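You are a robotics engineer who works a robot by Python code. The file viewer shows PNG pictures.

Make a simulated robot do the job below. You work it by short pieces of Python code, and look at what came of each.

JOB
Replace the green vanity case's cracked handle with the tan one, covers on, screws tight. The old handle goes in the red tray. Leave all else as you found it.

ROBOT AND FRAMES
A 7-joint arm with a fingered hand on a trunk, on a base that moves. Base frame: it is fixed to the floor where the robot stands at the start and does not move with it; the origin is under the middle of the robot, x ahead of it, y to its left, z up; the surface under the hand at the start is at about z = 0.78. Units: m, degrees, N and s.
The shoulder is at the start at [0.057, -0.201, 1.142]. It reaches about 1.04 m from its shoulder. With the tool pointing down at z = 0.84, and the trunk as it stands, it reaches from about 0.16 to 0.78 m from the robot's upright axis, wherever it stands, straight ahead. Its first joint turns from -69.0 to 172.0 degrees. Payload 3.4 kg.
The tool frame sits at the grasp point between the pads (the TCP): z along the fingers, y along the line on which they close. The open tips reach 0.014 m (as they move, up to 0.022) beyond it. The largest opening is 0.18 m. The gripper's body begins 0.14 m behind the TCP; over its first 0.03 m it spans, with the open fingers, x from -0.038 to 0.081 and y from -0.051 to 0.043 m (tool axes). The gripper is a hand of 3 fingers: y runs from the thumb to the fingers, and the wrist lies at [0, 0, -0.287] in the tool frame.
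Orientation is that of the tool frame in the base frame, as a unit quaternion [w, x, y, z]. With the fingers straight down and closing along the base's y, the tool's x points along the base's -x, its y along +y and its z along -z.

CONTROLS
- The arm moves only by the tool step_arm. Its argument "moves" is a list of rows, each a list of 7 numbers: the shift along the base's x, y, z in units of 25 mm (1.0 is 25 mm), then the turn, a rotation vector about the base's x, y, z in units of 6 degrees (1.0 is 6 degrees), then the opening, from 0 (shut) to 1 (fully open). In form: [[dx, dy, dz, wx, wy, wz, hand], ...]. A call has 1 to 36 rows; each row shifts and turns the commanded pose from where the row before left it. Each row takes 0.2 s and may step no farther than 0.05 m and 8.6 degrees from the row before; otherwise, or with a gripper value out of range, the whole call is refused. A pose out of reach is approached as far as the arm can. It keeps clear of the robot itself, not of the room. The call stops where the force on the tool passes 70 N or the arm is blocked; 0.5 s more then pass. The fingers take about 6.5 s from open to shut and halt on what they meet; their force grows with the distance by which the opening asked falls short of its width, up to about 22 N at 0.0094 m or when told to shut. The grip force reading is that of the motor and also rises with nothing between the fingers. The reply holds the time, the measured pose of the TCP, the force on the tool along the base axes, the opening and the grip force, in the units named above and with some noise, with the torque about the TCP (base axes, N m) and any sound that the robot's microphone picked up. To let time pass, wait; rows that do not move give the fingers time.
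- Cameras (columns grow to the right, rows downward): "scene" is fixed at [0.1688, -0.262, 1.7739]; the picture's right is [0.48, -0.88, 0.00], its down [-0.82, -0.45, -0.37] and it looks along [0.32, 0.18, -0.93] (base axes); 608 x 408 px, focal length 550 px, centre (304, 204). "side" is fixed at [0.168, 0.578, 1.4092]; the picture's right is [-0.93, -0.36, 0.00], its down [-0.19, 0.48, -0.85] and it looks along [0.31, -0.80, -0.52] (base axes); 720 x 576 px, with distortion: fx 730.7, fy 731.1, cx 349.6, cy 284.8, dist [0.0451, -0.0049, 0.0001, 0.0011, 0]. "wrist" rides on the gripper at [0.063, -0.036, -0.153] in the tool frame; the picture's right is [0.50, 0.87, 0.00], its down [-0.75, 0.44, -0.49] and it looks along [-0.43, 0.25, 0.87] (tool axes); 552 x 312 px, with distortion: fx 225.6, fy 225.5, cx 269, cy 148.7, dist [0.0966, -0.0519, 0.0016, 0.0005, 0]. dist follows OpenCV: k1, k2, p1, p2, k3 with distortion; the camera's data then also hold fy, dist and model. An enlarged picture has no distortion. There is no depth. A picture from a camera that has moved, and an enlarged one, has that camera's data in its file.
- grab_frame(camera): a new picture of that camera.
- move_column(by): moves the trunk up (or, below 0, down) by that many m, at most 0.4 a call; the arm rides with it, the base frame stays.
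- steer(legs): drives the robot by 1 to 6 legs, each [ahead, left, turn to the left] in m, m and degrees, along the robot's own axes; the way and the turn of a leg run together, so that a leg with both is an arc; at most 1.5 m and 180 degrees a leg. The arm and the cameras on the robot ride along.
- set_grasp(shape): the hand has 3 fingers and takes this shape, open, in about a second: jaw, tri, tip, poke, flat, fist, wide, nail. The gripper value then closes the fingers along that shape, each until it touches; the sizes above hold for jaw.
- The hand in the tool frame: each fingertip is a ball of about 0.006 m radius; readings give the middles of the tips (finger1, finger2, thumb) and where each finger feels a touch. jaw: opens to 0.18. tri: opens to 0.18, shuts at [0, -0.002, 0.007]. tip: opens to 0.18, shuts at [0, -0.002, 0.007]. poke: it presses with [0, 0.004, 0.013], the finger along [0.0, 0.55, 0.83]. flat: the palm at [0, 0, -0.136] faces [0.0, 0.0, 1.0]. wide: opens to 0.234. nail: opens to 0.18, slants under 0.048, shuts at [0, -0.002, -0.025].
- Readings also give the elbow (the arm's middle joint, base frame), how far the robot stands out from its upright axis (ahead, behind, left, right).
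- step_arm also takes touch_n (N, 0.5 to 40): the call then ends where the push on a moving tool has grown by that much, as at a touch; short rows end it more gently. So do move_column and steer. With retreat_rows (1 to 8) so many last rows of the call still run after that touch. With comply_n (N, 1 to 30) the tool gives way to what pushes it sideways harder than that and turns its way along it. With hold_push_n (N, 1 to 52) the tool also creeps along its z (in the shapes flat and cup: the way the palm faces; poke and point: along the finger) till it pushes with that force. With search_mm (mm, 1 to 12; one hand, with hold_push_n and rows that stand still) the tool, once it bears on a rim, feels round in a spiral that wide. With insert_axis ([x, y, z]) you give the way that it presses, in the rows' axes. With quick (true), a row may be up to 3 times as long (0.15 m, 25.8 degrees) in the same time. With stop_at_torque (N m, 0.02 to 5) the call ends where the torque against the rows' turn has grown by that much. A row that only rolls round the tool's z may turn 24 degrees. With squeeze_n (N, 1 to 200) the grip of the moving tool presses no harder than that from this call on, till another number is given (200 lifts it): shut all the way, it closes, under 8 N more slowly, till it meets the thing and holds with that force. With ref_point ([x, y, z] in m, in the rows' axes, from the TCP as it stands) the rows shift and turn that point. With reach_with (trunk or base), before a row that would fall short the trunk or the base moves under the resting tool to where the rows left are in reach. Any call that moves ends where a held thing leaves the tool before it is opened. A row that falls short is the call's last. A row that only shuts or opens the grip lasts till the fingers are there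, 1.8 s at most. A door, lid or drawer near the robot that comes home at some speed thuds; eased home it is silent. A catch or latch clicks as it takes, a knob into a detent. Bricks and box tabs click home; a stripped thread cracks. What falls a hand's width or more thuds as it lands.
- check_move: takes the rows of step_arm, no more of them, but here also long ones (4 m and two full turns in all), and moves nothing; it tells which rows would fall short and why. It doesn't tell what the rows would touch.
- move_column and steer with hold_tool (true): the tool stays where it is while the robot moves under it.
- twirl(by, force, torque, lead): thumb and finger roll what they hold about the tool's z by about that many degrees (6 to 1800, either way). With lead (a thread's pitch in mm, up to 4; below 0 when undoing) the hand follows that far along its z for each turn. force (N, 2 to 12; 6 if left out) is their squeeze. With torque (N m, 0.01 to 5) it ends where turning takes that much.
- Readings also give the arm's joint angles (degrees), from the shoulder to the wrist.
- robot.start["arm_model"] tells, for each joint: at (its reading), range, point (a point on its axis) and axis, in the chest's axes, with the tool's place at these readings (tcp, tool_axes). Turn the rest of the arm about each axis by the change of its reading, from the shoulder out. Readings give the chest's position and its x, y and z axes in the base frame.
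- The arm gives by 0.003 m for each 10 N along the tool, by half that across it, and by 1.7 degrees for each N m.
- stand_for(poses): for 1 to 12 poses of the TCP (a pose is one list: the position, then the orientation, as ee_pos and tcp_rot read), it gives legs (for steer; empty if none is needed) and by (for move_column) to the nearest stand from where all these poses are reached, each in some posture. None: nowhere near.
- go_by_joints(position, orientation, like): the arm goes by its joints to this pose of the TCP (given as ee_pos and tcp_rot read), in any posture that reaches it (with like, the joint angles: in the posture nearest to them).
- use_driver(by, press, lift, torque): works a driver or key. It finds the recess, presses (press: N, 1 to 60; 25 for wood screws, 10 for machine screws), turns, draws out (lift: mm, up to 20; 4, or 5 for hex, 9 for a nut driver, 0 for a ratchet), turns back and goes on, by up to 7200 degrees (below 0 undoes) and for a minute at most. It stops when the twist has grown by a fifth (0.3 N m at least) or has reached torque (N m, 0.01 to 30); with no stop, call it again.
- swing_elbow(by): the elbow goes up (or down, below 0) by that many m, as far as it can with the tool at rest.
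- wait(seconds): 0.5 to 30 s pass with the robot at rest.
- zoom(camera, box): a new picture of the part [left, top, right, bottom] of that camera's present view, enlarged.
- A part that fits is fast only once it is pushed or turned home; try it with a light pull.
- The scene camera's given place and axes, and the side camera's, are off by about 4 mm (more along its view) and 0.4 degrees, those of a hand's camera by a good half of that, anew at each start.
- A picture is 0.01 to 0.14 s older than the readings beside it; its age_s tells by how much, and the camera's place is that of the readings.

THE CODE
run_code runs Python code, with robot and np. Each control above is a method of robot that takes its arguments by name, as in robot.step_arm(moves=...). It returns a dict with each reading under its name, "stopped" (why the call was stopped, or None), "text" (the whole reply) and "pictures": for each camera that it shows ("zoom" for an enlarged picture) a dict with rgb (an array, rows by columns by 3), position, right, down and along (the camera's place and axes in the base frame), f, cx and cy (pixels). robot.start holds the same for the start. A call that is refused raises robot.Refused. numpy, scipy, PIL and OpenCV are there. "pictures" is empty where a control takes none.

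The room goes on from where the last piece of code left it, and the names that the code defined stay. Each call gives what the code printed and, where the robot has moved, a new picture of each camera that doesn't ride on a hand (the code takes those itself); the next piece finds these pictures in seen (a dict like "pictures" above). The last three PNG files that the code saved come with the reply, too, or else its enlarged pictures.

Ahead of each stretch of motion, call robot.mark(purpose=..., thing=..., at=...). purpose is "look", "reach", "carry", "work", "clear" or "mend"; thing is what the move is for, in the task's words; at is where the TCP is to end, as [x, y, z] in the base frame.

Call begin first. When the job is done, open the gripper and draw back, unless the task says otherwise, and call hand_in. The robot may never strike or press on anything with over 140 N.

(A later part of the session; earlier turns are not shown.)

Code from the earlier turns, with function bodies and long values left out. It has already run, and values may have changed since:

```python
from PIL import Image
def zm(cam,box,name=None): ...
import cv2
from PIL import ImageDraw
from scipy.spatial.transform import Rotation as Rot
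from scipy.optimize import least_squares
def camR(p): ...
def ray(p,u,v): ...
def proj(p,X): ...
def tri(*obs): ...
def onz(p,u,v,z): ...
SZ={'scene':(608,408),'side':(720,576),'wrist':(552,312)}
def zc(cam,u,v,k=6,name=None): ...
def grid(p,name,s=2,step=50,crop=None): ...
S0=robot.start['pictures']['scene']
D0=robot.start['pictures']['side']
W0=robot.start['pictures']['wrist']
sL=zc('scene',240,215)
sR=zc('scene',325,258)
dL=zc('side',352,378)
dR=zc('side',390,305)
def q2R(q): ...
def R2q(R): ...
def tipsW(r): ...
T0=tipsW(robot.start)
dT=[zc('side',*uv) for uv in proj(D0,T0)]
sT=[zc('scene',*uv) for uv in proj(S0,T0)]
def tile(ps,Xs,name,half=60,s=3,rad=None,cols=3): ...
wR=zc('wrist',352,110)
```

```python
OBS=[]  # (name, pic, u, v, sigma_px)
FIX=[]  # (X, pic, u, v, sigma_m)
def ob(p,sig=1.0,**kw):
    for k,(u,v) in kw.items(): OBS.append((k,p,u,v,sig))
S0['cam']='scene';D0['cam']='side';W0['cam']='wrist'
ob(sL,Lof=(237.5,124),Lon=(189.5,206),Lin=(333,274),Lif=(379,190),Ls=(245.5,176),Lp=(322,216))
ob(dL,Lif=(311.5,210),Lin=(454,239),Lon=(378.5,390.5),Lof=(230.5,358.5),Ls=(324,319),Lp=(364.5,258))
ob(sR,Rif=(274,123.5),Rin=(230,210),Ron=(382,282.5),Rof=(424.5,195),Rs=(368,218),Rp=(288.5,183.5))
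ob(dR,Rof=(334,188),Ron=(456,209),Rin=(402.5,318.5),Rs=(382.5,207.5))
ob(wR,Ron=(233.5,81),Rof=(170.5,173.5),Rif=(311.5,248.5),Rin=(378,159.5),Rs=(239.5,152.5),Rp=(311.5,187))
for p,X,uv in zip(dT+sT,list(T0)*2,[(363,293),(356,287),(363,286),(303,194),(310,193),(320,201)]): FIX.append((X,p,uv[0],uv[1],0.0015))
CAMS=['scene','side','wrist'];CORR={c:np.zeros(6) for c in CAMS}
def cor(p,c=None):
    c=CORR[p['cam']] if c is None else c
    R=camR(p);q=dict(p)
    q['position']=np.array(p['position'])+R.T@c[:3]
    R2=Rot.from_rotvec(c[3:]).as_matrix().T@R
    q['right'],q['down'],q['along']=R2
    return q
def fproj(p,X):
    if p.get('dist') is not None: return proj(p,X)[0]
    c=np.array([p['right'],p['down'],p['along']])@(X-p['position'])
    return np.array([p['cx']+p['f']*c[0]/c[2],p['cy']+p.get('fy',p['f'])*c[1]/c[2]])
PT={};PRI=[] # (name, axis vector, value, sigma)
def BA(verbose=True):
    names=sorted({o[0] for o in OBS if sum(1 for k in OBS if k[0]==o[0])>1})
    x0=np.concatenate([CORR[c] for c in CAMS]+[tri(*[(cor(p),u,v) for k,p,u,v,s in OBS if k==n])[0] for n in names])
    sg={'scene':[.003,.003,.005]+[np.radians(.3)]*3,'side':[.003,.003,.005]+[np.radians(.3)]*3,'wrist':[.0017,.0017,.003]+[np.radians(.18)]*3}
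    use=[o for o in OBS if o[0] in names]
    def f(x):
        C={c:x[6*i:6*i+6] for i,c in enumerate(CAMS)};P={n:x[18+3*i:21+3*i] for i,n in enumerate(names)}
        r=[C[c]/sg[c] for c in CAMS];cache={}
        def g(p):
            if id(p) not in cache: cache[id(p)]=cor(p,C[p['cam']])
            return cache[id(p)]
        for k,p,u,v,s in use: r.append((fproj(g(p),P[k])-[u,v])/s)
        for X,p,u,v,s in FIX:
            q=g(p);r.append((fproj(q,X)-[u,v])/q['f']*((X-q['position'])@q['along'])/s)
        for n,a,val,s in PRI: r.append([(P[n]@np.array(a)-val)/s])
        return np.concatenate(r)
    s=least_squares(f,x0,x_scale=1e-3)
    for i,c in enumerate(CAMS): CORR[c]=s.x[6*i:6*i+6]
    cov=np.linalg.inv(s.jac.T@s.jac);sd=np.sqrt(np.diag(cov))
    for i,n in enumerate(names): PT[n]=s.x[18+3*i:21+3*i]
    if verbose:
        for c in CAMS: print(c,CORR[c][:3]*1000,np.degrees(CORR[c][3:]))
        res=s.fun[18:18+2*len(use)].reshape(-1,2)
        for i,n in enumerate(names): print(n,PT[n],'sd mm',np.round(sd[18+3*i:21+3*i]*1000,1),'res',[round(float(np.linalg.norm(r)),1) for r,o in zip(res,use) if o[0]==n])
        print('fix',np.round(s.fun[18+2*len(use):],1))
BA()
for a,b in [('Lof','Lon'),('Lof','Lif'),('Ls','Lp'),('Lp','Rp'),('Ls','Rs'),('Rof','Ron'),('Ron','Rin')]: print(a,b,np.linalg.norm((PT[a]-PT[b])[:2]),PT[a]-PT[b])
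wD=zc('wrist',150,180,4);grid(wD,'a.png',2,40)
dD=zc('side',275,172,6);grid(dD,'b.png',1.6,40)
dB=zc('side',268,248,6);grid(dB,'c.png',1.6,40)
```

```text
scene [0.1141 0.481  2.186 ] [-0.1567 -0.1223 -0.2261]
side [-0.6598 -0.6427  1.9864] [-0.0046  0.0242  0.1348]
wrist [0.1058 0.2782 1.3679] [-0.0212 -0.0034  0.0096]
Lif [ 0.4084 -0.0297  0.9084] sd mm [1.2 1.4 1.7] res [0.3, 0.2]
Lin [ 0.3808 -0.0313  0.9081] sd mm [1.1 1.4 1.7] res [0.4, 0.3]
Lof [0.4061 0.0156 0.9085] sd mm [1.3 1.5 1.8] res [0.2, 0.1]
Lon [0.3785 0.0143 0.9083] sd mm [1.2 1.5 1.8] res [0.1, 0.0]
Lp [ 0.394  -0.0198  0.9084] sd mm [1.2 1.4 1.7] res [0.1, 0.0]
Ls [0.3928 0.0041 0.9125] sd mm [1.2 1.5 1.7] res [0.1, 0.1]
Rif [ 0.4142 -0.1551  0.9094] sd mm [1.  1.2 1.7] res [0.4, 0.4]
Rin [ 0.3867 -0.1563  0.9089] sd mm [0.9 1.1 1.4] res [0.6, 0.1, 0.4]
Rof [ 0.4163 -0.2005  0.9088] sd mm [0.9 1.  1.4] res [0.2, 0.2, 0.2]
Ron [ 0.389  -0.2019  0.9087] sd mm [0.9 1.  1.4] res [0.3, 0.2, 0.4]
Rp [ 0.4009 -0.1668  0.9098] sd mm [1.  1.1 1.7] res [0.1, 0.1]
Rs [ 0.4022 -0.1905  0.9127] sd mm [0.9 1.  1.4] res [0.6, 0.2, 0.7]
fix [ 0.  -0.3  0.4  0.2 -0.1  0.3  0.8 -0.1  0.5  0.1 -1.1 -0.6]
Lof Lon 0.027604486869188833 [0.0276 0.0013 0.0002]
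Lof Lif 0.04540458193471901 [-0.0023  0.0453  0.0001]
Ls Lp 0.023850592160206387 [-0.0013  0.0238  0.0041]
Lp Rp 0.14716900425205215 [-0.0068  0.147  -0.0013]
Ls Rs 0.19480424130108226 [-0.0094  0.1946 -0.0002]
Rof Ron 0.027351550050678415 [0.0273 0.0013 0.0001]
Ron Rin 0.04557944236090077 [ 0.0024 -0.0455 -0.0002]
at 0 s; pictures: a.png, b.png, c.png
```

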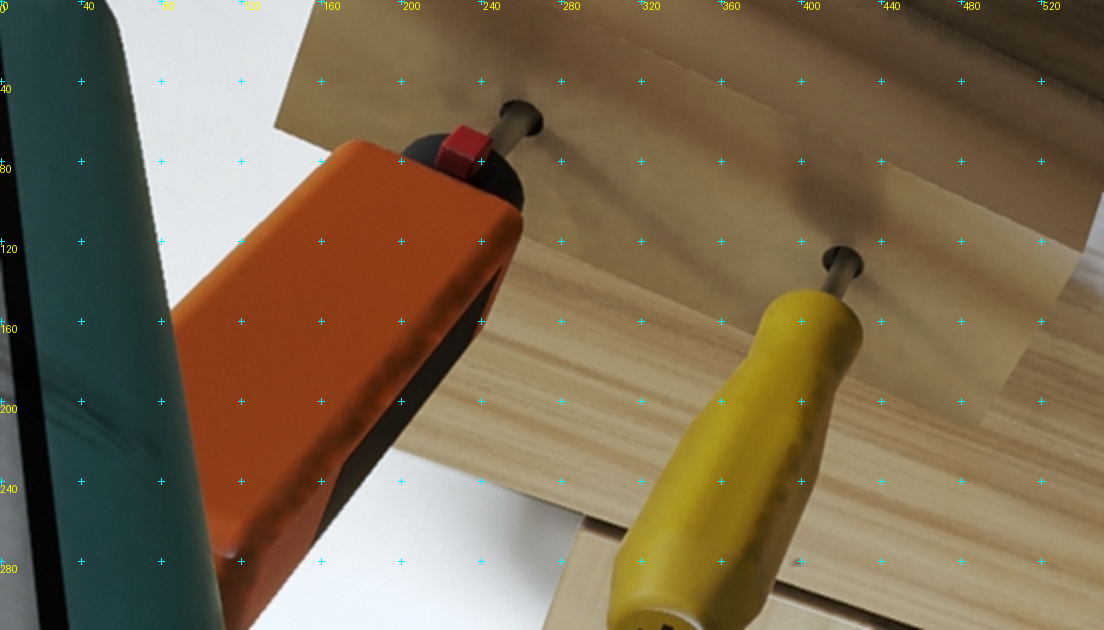

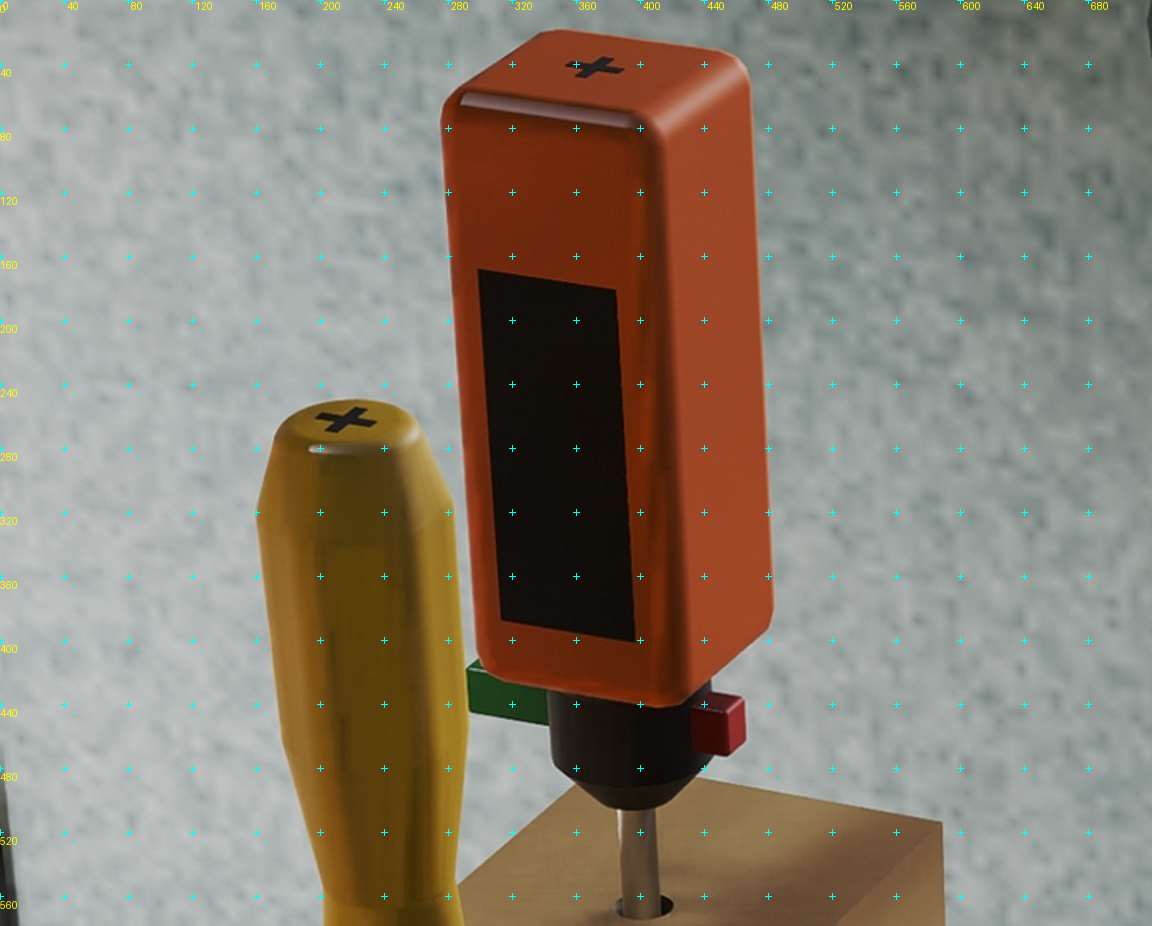

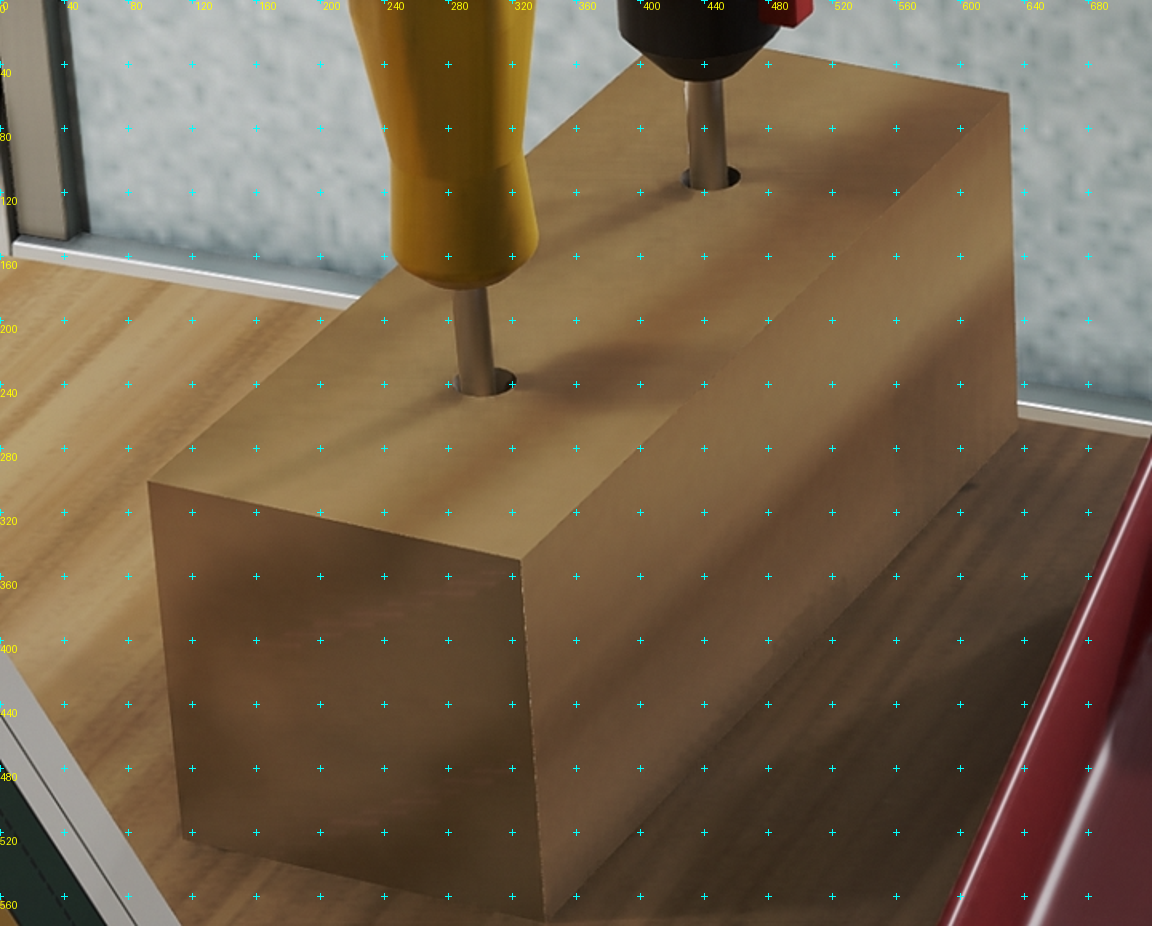

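```python
ob(wD,1.0,Eh=(260,58),Mh=(421,130.5),Bfl=(490,214),Bnl=(540,126))
ob(dB,1.5,Eh=(444,110.5),Mh=(303,238),Bfl=(92,300.5),Bnl=(325.5,349))
sH1=zc('scene',300,176);sH2=zc('scene',235,165);dH1=zc('side',240,415);dH2=zc('side',224,490)
BA()
e=PT['Eh']
def ony(p,u,v,y):
    o,d=ray(p,u,v); return o+d*(y-o[1])/d[1]
def onx(p,u,v,x):
    o,d=ray(p,u,v); return o+d*(x-o[0])/d[0]
c=cor(dD)
print('top',ony(c,371,42,e[1]))
print('panel',[ony(c,*uv,e[1]+.018) for uv in [(298.5,168),(385,181),(397,401),(312.5,387)]])
print('red end',ony(c,460,450,e[1]),'green',ony(c,292,430,e[1]+.004), 'nose bottom',ony(c,398,497,e[1]))
print('ytop',ony(c,215.5,261.5,PT['Mh'][1]))
print('block bottom',ony(cor(dB),114,523,PT['Bfl'][1]), onz(cor(dB),630,58,e[2]))
grid(sH1,'a.png',4,20,(200,110,400,280));grid(dH2,'b.png',4,20,(260,220,460,440));grid(dH1,'c.png',4,20,(260,180,460,400))
```

```text
scene [0.1177 0.4893 2.211 ] [-0.1602 -0.1242 -0.2432]
side [-0.5076 -0.5286  1.9385] [0.0016 0.0172 0.1122]
wrist [0.1372 0.1383 1.4587] [-0.0234 -0.0059  0.0368]
Bfl [ 0.7212 -0.3054  0.8535] sd mm [2.1 1.6 2.1] res [0.7, 0.5]
Bnl [ 0.6526 -0.3053  0.8527] sd mm [1.8 1.5 2. ] res [0.4, 0.3]
Eh [ 0.6841 -0.4432  0.8527] sd mm [2.1 2.1 2.3] res [0.0, 0.0]
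Lif [ 0.4083 -0.0297  0.9084] sd mm [1.1 1.4 1.6] res [0.3, 0.2]
Lin [ 0.3807 -0.0314  0.908 ] sd mm [1.1 1.4 1.6] res [0.4, 0.3]
Lof [0.406  0.0156 0.9085] sd mm [1.2 1.5 1.8] res [0.2, 0.1]
Lon [0.3784 0.0143 0.9083] sd mm [1.2 1.5 1.7] res [0.0, 0.0]
Lp [ 0.3939 -0.0198  0.9084] sd mm [1.1 1.4 1.7] res [0.1, 0.0]
Ls [0.3927 0.004  0.9125] sd mm [1.2 1.5 1.7] res [0.1, 0.1]
Mh [ 0.686  -0.3581  0.853 ] sd mm [2.  1.7 2.1] res [0.3, 0.2]
Rif [ 0.4142 -0.1551  0.9093] sd mm [0.9 1.2 1.6] res [0.5, 0.4]
Rin [ 0.3866 -0.1564  0.9089] sd mm [0.9 1.1 1.4] res [0.6, 0.2, 0.3]
Rof [ 0.4163 -0.2006  0.9088] sd mm [0.9 1.  1.4] res [0.2, 0.2, 0.2]
Ron [ 0.389  -0.2019  0.9087] sd mm [0.9 1.  1.4] res [0.3, 0.2, 0.5]
Rp [ 0.4008 -0.1668  0.9098] sd mm [0.9 1.1 1.6] res [0.1, 0.1]
Rs [ 0.4022 -0.1905  0.9128] sd mm [0.9 1.  1.4] res [0.6, 0.1, 0.6]
fix [ 0.  -0.3  0.5  0.2 -0.1  0.4  0.8 -0.1  0.6  0.1 -1.1 -0.5]
top [ 0.6847 -0.4432  1.0085]
panel [array([ 0.6995, -0.4252,  0.9773]), array([ 0.6737, -0.4252,  0.9771]), array([ 0.6737, -0.4252,  0.9131]), array([ 0.6996, -0.4252,  0.9132])]
red end [ 0.6639 -0.4432  0.8922] green [ 0.7144 -0.4392  0.8919] nose bottom [ 0.6841 -0.4432  0.8743]
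ytop [ 0.6897 -0.3581  0.9774]
block bottom [ 0.7217 -0.3054  0.7845] [ 0.648  -0.4942  0.8527]
at 0 s; pictures: a.png, b.png, c.png
```

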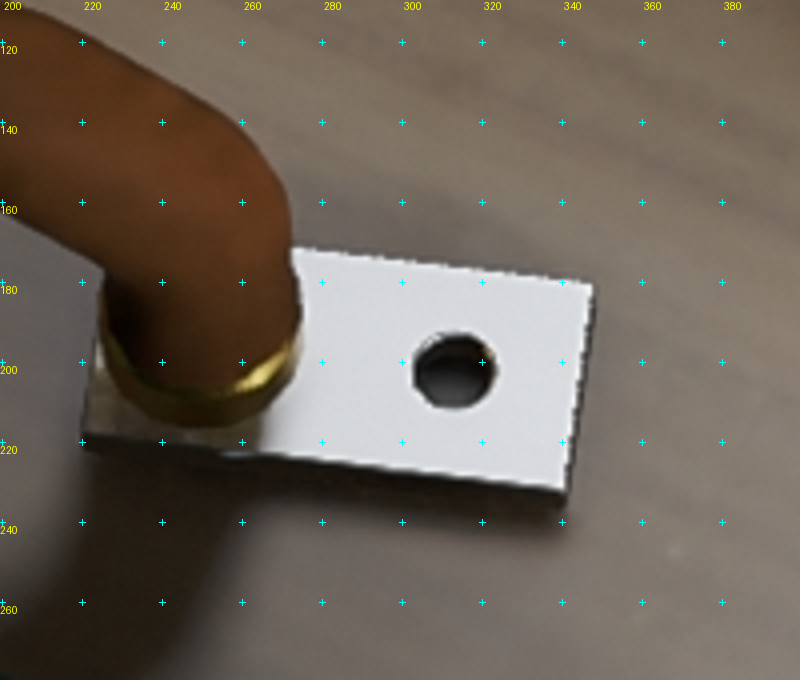

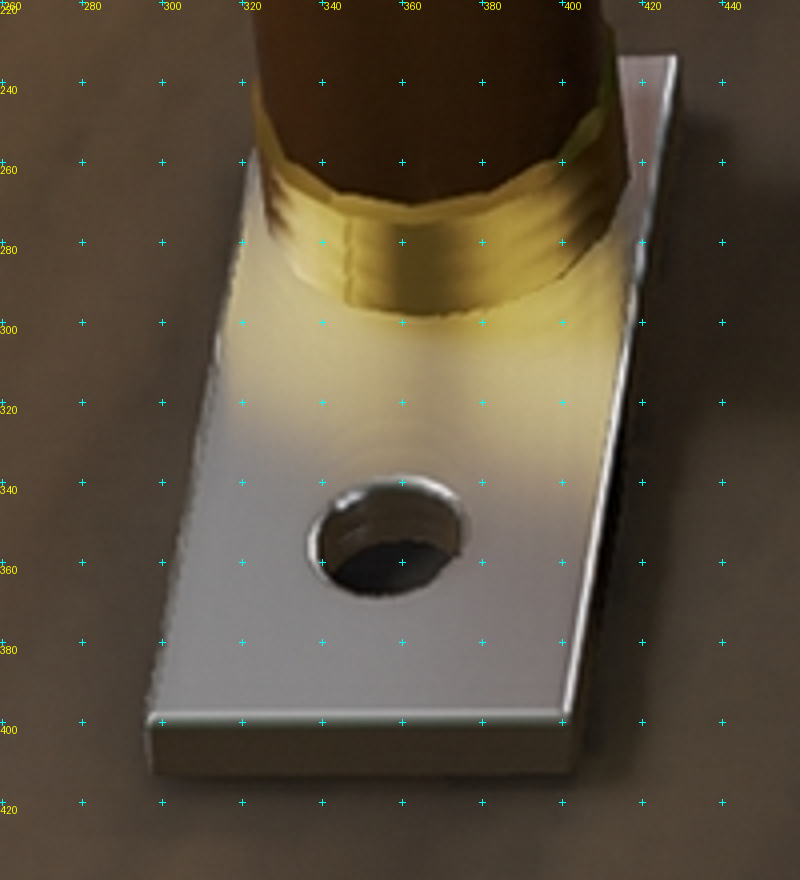

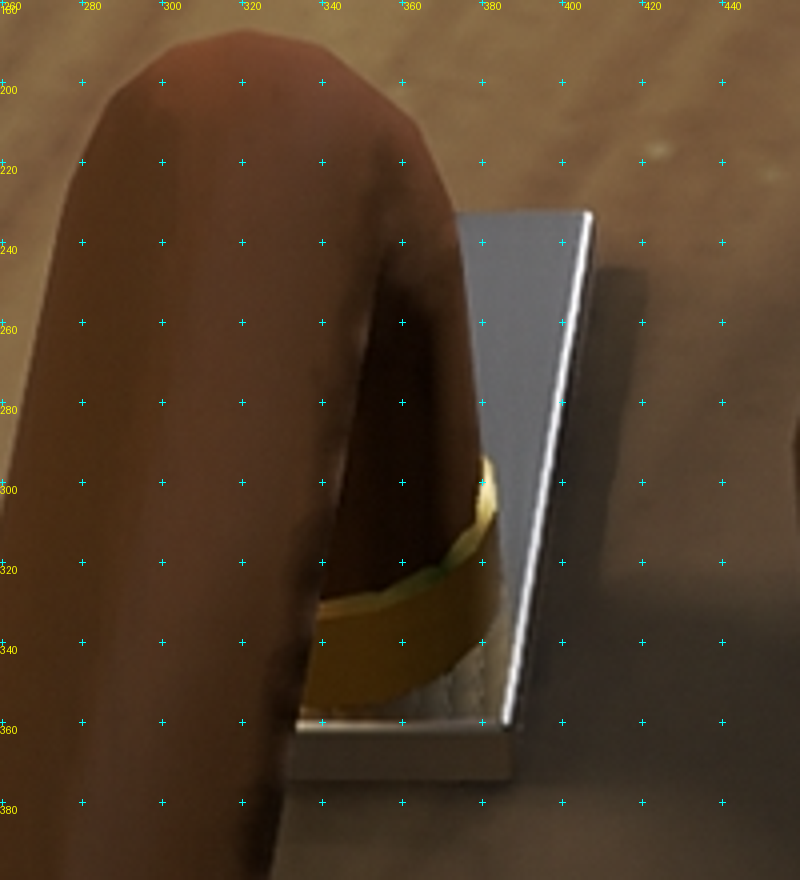

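```python
ob(sH1,Ton=(341,232),Tin=(220.5,217.5));ob(dH1,Ton=(407.5,232.5),Tin=(387,361.5))
BA(False);print(PT['Ton'],PT['Tin'])
zt=PT['Ton'][2]
hR=onz(cor(sH1),313,202,zt);hL=onz(cor(dH2),356.5,353.5,zt);print('holes',hR,hL,np.linalg.norm(hR-hL),np.degrees(np.arctan2(*(hL-hR)[[1,0]])))
print('tab',[onz(cor(dH2),*uv,zt) for uv in [(296,399),(402.5,398.5),(429,233.5)]])
print('hole dia',np.linalg.norm(onz(cor(dH2),337.5,354,zt)-onz(cor(dH2),375.5,353,zt)),'cover hole',np.linalg.norm(onz(cor(dL),347.5,258,.9085)-onz(cor(dL),382,258,.9085)),'head',np.linalg.norm(onz(cor(dL),298.5,325,.911)-onz(cor(dL),349.5,325,.911)))
c=cor(dL)
print('cover side',[ony(c,*uv,PT['Lon'][1]) for uv in [(378.5,390.5),(378,428)]])
c=cor(dR)
print('R side',[ony(c,*uv,PT['Rin'][1]) for uv in [(402.5,318.5),(400,356),(399.5,374),(398,387)]])
zT=0.783
S=cor(S0);D=cor(D0)
sB1=zc('scene',175,165);sB2=zc('scene',140,222)
print('tray',[onz(D,*uv,0.81) for uv in [(332,239),(392,243),(304,304)]],[onz(S,*uv,0.81) for uv in [(403,218),(385,275),(505,311)]])
print('dish',[onz(S,*uv,0.795) for uv in [(183,86),(237,108),(211,152),(156,127)]])
print('case',[onz(S,*uv,0.89) for uv in [(232,165),(384,234),(339,327),(182,246)]])
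print('sheet',[onz(S,*uv,zT) for uv in [(225,96),(410,177)]],tri((S,474,35),(D,129,144)))
grid(sB1,'a.png',2,40);grid(sB2,'b.png',2,40)
dBo=zc('side',230,545);grid(dBo,'c.png',1.5,40)
```

```text
[ 0.5505 -0.054   0.7869] [ 0.5357 -0.0167  0.7866]
holes [ 0.5553 -0.0407  0.7869] [0.5016 0.0963 0.7869] 0.1471529461719108 111.38923020780807
tab [array([0.5066, 0.1097, 0.7869]), array([0.4886, 0.1027, 0.7869]), array([0.5034, 0.0655, 0.7869])]
hole dia 0.006934675568958594 cover hole 0.006316276459937702 head 0.009099550347651164
cover side [array([0.3782, 0.0144, 0.9088]), array([0.3782, 0.0144, 0.9002])]
R side [array([ 0.3864, -0.1563,  0.9092]), array([ 0.3867, -0.1563,  0.8998]), array([ 0.3866, -0.1563,  0.8953]), array([ 0.3868, -0.1563,  0.892 ])]
tray [array([ 0.6056, -0.4778,  0.81  ]), array([ 0.5024, -0.5011,  0.81  ]), array([ 0.5658, -0.2673,  0.81  ])] [array([ 0.5628, -0.2531,  0.81  ]), array([ 0.4489, -0.2715,  0.81  ]), array([ 0.493 , -0.4828,  0.81  ])]
dish [array([0.6107, 0.2734, 0.795 ]), array([0.6205, 0.1472, 0.795 ]), array([0.5097, 0.1394, 0.795 ]), array([0.5031, 0.2669, 0.795 ])]
case [array([0.4729, 0.0539, 0.89  ]), array([ 0.4883, -0.2381,  0.89  ]), array([ 0.3143, -0.2441,  0.89  ]), array([0.3048, 0.0479, 0.89  ])]
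sheet [array([0.6385, 0.1894, 0.783 ]), array([ 0.6584, -0.228 ,  0.783 ])] (array([ 0.8027, -0.2211,  1.0478]), [0.0014, 0.0014])
at 0 s; pictures: a.png, b.png, c.png
```

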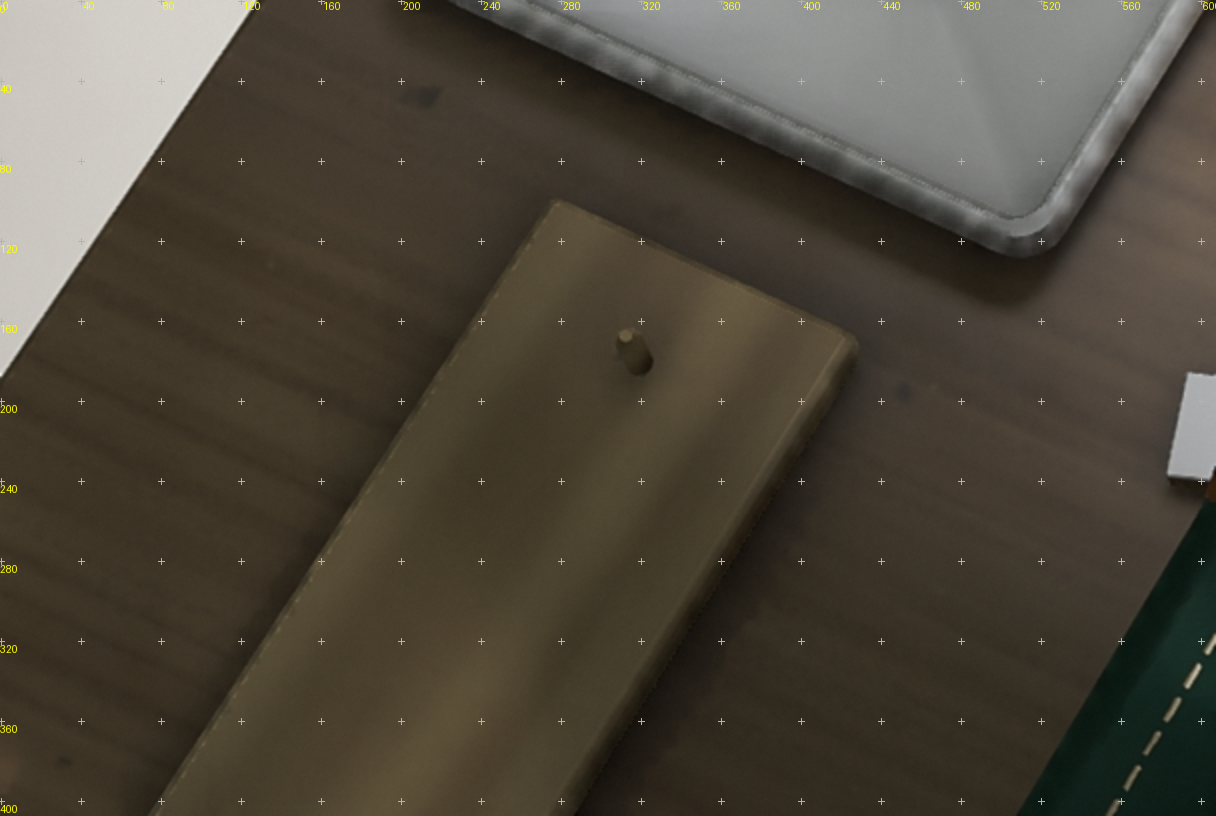

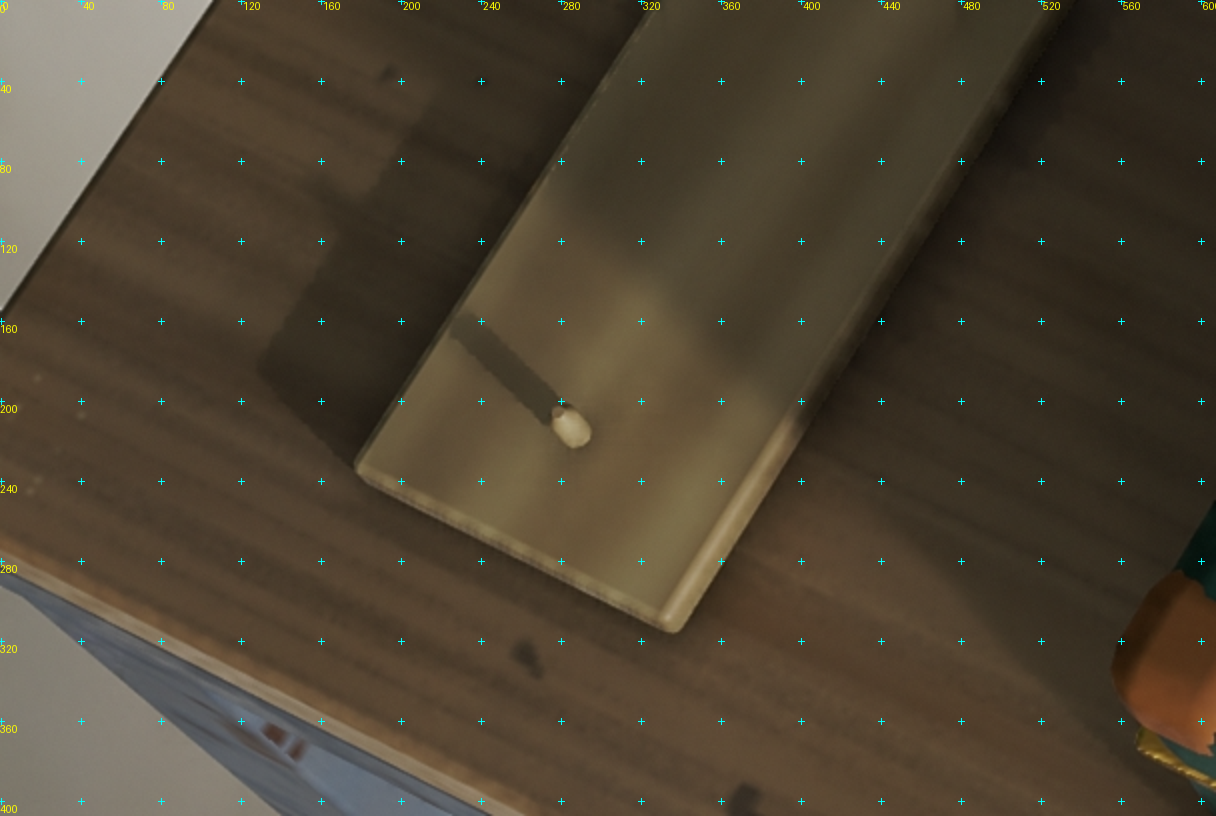

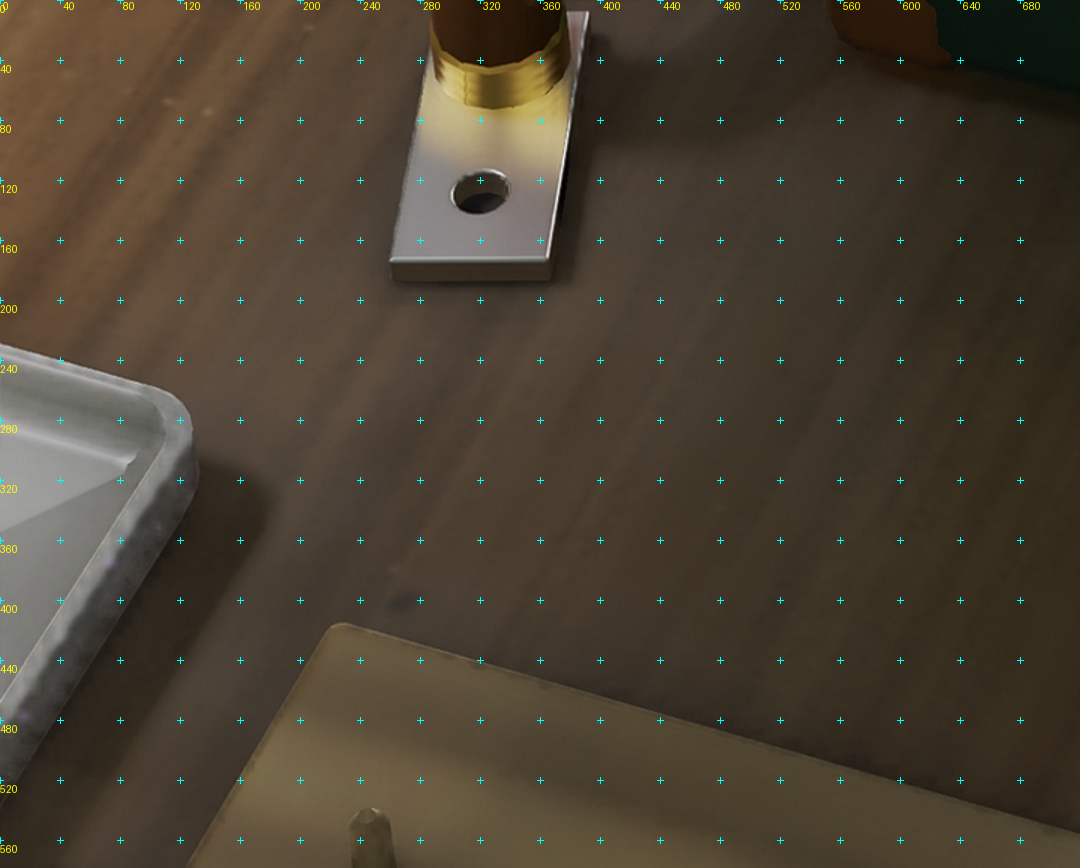

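```python
ob(sB1,Wp1=(312.5,167));ob(dBo,Wp1=(246.5,544))
ob(sB1,2,Wc=(423,169));ob(dBo,2,Wc=(226,418))
BA(False);print(PT['Wp1'],PT['Wc'])
zb=PT['Wc'][2]
print(onz(cor(sB2),278.5,205.5,PT['Wp1'][2]),onz(cor(sB1),277,100,zb),onz(cor(sB2),178,233,zb),onz(cor(sB2),334,310,zb))
def Rdown(yaw):  # yaw: turn about base z from the start orientation (deg)
    return Rot.from_euler('z',yaw,degrees=True).as_matrix()@np.diag([-1.,1,-1])
cur=robot.start
def chk(path,start=None):
    p=np.array(cur['ee_pos']);R=q2R(cur['tcp_rot']);rows=[]
    for P,Rn in path:
        rows.append(list((np.array(P)-p)/.025)+list(np.degrees(Rot.from_matrix(Rn@R.T).as_rotvec())/6)+[1.]);p=np.array(P);R=Rn
    return robot.check_move(moves=rows)['text']
for yaw in [0,90,-90,179,-179]:
    print(yaw,chk([([.6,-.42,1.08],Rdown(yaw)),([.684,-.443,.95],Rdown(yaw)),([.684,-.443,1.08],Rdown(yaw)),([.4,-.19,1.07],Rdown(yaw)),([.39,0.0,1.07],Rdown(yaw)),([.39,0.0,.91],Rdown(yaw)),([.53,0.03,.83],Rdown(yaw)),([.48,0.17,.81],Rdown(yaw)),([.31,0.17,.81],Rdown(yaw))]))
```

```text
[0.4621 0.1884 0.8005] [0.4831 0.1609 0.7899]
[0.3152 0.181  0.8005] [0.4804 0.2177 0.7899] [0.2937 0.2083 0.7899] [0.2968 0.1503 0.7899]
0 would fall short: row 5, 6, 7, 8, 9 (row 5: joint 2 at its end (1 is at the shoulder); short by 0.033 m and 0.0 degrees; another posture of the arm reaches the last pose; with reach_with the robot looks for a place from which the rows are in reach)
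fingertips at the last pose, as now bent (base frame): [[0.225, 0.219, 0.804], [0.391, 0.219, 0.804], [0.308, 0.075, 0.804]]
90 would fall short: row 5, 6, 7, 8, 9 (row 5: joint 2 at its end (1 is at the shoulder); short by 0.033 m and 0.0 degrees; another posture of the arm reaches the last pose; with reach_with the robot looks for a place from which the rows are in reach)
fingertips at the last pose, as now bent (base frame): [[0.26, 0.088, 0.804], [0.26, 0.254, 0.804], [0.404, 0.171, 0.804]]
-90 would fall short: row 4, 5, 6, 7, 8, 9 (row 4: joint 2, 7 at its end (1 is at the shoulder); short by 0.32 m and 0.0 degrees; another posture of the arm reaches the last pose; with reach_with the robot looks for a place from which the rows are in reach)
fingertips at the last pose, as now bent (base frame): [[0.356, 0.254, 0.804], [0.356, 0.088, 0.804], [0.212, 0.171, 0.804]]
179 would fall short: row 5, 6, 7, 8, 9 (row 5: joint 2 at its end (1 is at the shoulder); short by 0.033 m and 0.0 degrees; another posture of the arm reaches the last pose; with reach_with the robot looks for a place from which the rows are in reach)
fingertips at the last pose, as now bent (base frame): [[0.391, 0.122, 0.804], [0.225, 0.124, 0.804], [0.31, 0.267, 0.804]]
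-179 would fall short: row 1, 2, 3, 4, 5, 6, 7, 8, 9 (row 1: joint 2, 7 at its end (1 is at the shoulder); short by 0.11 m and 96.0 degrees; another posture of the arm reaches the last pose; with reach_with the robot looks for a place from which the rows are in reach)
fingertips at the last pose, as now bent (base frame): [[0.392, 0.124, 0.804], [0.226, 0.121, 0.804], [0.307, 0.267, 0.804]]
at 0 s; pictures: scene, side
```

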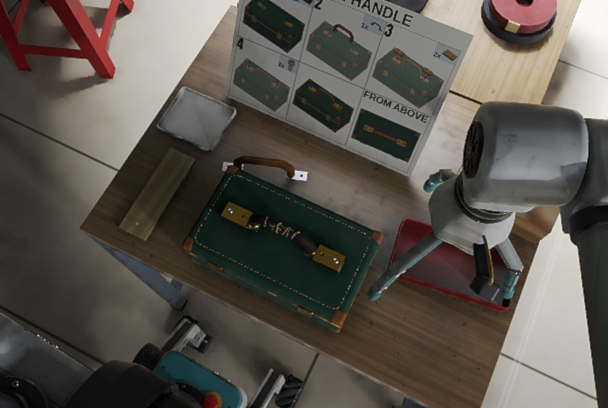

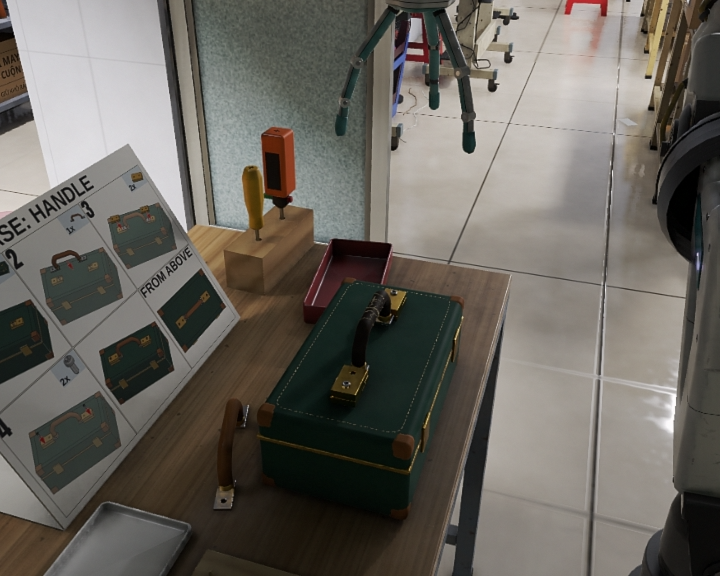

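```python
def pose(P,yaw): return list(map(float,P))+list(map(float,R2q(Rdown(yaw))))
key=[([.684,-.443,.93],90),([.684,-.443,1.08],90),([.402,-.19,1.08],90),([.393,.004,1.11],90),([.393,.004,1.04],90),([.393,0,.91],60),([.402,-.19,.91],0),([.53,.03,.835],110),([.53,-.38,.84],80),([.4,-.09,.95],90)]
print(robot.stand_for(poses=[pose(*k) for k in key]))
AM=robot.start['arm_model']
def fk(q):
    R=np.eye(3);t=np.zeros(3);pts=[]
    for i in range(7):
        a=np.array(AM['axis'][i]);p=np.array(AM['point'][i]);pts.append(R@p+t)
        Ri=Rot.from_rotvec(a/np.linalg.norm(a)*np.radians(q[i]-AM['at'][i])).as_matrix()
        t=t+R@(p-Ri@p);R=R@Ri
    return R@np.array(AM['tcp'])+t,R@np.array(AM['tool_axes']).T,pts
lo,hi=np.array(AM['range']).T
def ik(P,Rt,cp,cR,q0):
    Pc=cR.T@(np.array(P)-cp);Rc=cR.T@Rt
    def f(q):
        p,R,_=fk(q);return np.r_[(p-Pc)*1000,Rot.from_matrix(R@Rc.T).as_rotvec()*300,1.0*((q-(lo+hi)/2)/((hi-lo)/2))**3]
    s=least_squares(f,q0,bounds=(lo,hi));return s.x,np.linalg.norm(s.fun[:6]),cR@fk(s.x)[2][3]+cp
cp=np.array(cur['chest position']);cR=np.array(cur['chest axes']).T
for dz in [0,.1,.2,.28]:
    print(dz)
    for P,y in key:
        q,e_,el=ik(P,Rdown(y),cp+[0,0,dz],cR,np.array(AM['at']));print('  ',P,y,np.round(q),round(e_,1),np.round(el,2))
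```

```text
{'stopped': None, 'text': 'legs: [[0.075, -0.075, 0.0]]\nby: 0.0', 'legs': [[0.075, -0.075, 0.0]], 'by': 0.0, 'pictures': {}}
0
   [0.684, -0.443, 0.93] 90 [-53. 138.  31.  51. -49.  78.  -7.] 0.0 [ 0.33 -0.44  1.27]
   [0.684, -0.443, 1.08] 90 [-47. 144.  35.  37. -49.  96. -11.] 0.0 [ 0.33 -0.41  1.31]
   [0.402, -0.19, 1.08] 90 [-18. 130.  45. 115. -52.  86.  47.] 0.0 [ 0.19 -0.48  1.37]
   [0.393, 0.004, 1.11] 90 [-45. 147.  84. 107. -55.  91.  74.] 28.0 [ 0.33 -0.38  1.35]
   [0.393, 0.004, 1.04] 90 [-54. 147.  85. 112. -63.  88.  78.] 23.8 [ 0.36 -0.38  1.31]
   [0.393, 0, 0.91] 60 [-66. 147.  80. 118. -77.  80. 113.] 21.2 [ 0.38 -0.38  1.24]
   [0.402, -0.19, 0.91] 0 [-31. 131.  36. 124. -68.  65. 145.] 0.0 [ 0.24 -0.48  1.33]
   [0.53, 0.03, 0.835] 110 [-66. 147.  66. 103. -78.  64.  45.] 71.4 [ 0.39 -0.39  1.23]
   [0.53, -0.38, 0.84] 80 [-38. 124.  22.  95. -66.  62.  28.] 0.0 [ 0.24 -0.51  1.28]
   [0.4, -0.09, 0.95] 90 [-42. 141.  57. 120. -65.  71.  68.] 0.0 [ 0.31 -0.42  1.34]
0.1
   [0.684, -0.443, 0.93] 90 [-60. 139.  27.  53. -44.  67.  -7.] 0.0 [ 0.34 -0.44  1.33]
   [0.684, -0.443, 1.08] 90 [-50. 139.  33.  48. -49.  84.  -7.] 0.0 [ 0.33 -0.44  1.38]
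   [0.402, -0.19, 1.08] 90 [-27. 128.  42. 122. -62.  76.  52.] 0.0 [ 0.22 -0.49  1.44]
   [0.393, 0.004, 1.11] 90 [-58. 147.  85. 114. -67.  87.  80.] 23.0 [ 0.37 -0.38  1.38]
   [0.393, 0.004, 1.04] 90 [-66. 147.  84. 117. -75.  84.  83.] 22.6 [ 0.38 -0.38  1.34]
   [0.393, 0, 0.91] 60 [-66. 147.  65. 120. -85.  65. 113.] 38.0 [ 0.39 -0.39  1.33]
   [0.402, -0.19, 0.91] 0 [-45. 133.  35. 124. -81.  56. 152.] 0.0 [ 0.29 -0.47  1.39]
   [0.53, 0.03, 0.835] 110 [-66. 147.  54. 104. -80.  50.  44.] 100.4 [ 0.39 -0.39  1.32]
   [0.53, -0.38, 0.84] 80 [-50. 128.  20.  92. -66.  49.  28.] 0.0 [ 0.28 -0.5   1.35]
   [0.4, -0.09, 0.95] 90 [-53. 144.  53. 122. -77.  63.  74.] 0.0 [ 0.35 -0.41  1.39]
0.2
   [0.684, -0.443, 0.93] 90 [-66. 147.   8.  53. -21.  53. -17.] 0.8 [ 0.38 -0.41  1.41]
   [0.684, -0.443, 1.08] 90 [-56. 138.  29.  53. -47.  73.  -7.] 0.0 [ 0.34 -0.45  1.45]
   [0.402, -0.19, 1.08] 90 [-38. 130.  39. 124. -73.  65.  58.] 0.0 [ 0.26 -0.48  1.51]
   [0.393, 0.004, 1.11] 90 [-66. 147.  80. 118. -77.  80.  83.] 24.1 [ 0.38 -0.38  1.44]
   [0.393, 0.004, 1.04] 90 [-66. 147.  69. 120. -82.  69.  83.] 34.0 [ 0.38 -0.39  1.43]
   [0.393, 0, 0.91] 60 [-66. 147.  50. 120. -91.  49. 112.] 72.9 [ 0.38 -0.39  1.42]
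   [0.402, -0.19, 0.91] 0 [-60. 137.  35. 119. -93.  49. 159.] 0.0 [ 0.34 -0.45  1.43]
   [0.53, 0.03, 0.835] 110 [-66. 147.  42. 105. -81.  36.  41.] 146.7 [ 0.38 -0.39  1.42]
   [0.53, -0.38, 0.84] 80 [-63. 133.  18.  86. -61.  37.  25.] 0.0 [ 0.32 -0.47  1.4 ]
   [0.4, -0.09, 0.95] 90 [-64. 147.  50. 119. -89.  57.  80.] 0.0 [ 0.38 -0.39  1.43]
0.28
   [0.684, -0.443, 0.93] 90 [-66. 147.   2.  64. -15.  37. -20.] 39.9 [ 0.38 -0.41  1.49]
   [0.684, -0.443, 1.08] 90 [-63. 140.  26.  53. -42.  64.  -8.] 0.0 [ 0.35 -0.44  1.5 ]
   [0.402, -0.19, 1.08] 90 [-48. 133.  37. 123. -83.  57.  63.] 0.0 [ 0.3  -0.47  1.56]
   [0.393, 0.004, 1.11] 90 [-66. 147.  68. 120. -83.  68.  83.] 36.1 [ 0.39 -0.39  1.51]
   [0.393, 0.004, 1.04] 90 [-66. 147.  58. 120. -88.  57.  82.] 56.0 [ 0.39 -0.39  1.5 ]
   [0.393, 0, 0.91] 60 [-66. 147.  40. 118. -94.  37. 110.] 113.6 [ 0.38 -0.39  1.5 ]
   [0.402, -0.19, 0.91] 0 [-66. 147.  27. 112. -97.  35. 165.] 3.1 [ 0.38 -0.4   1.49]
   [0.53, 0.03, 0.835] 110 [-66. 147.  35. 105. -80.  27.  39.] 194.6 [ 0.38 -0.4   1.49]
   [0.53, -0.38, 0.84] 80 [-66. 147.  -4.  90. -16.  14.  -8.] 28.5 [ 0.37 -0.41  1.48]
   [0.4, -0.09, 0.95] 90 [-66. 147.  40. 117. -94.  44.  79.] 34.4 [ 0.38 -0.39  1.5 ]
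at 0 s; pictures: scene, side
```

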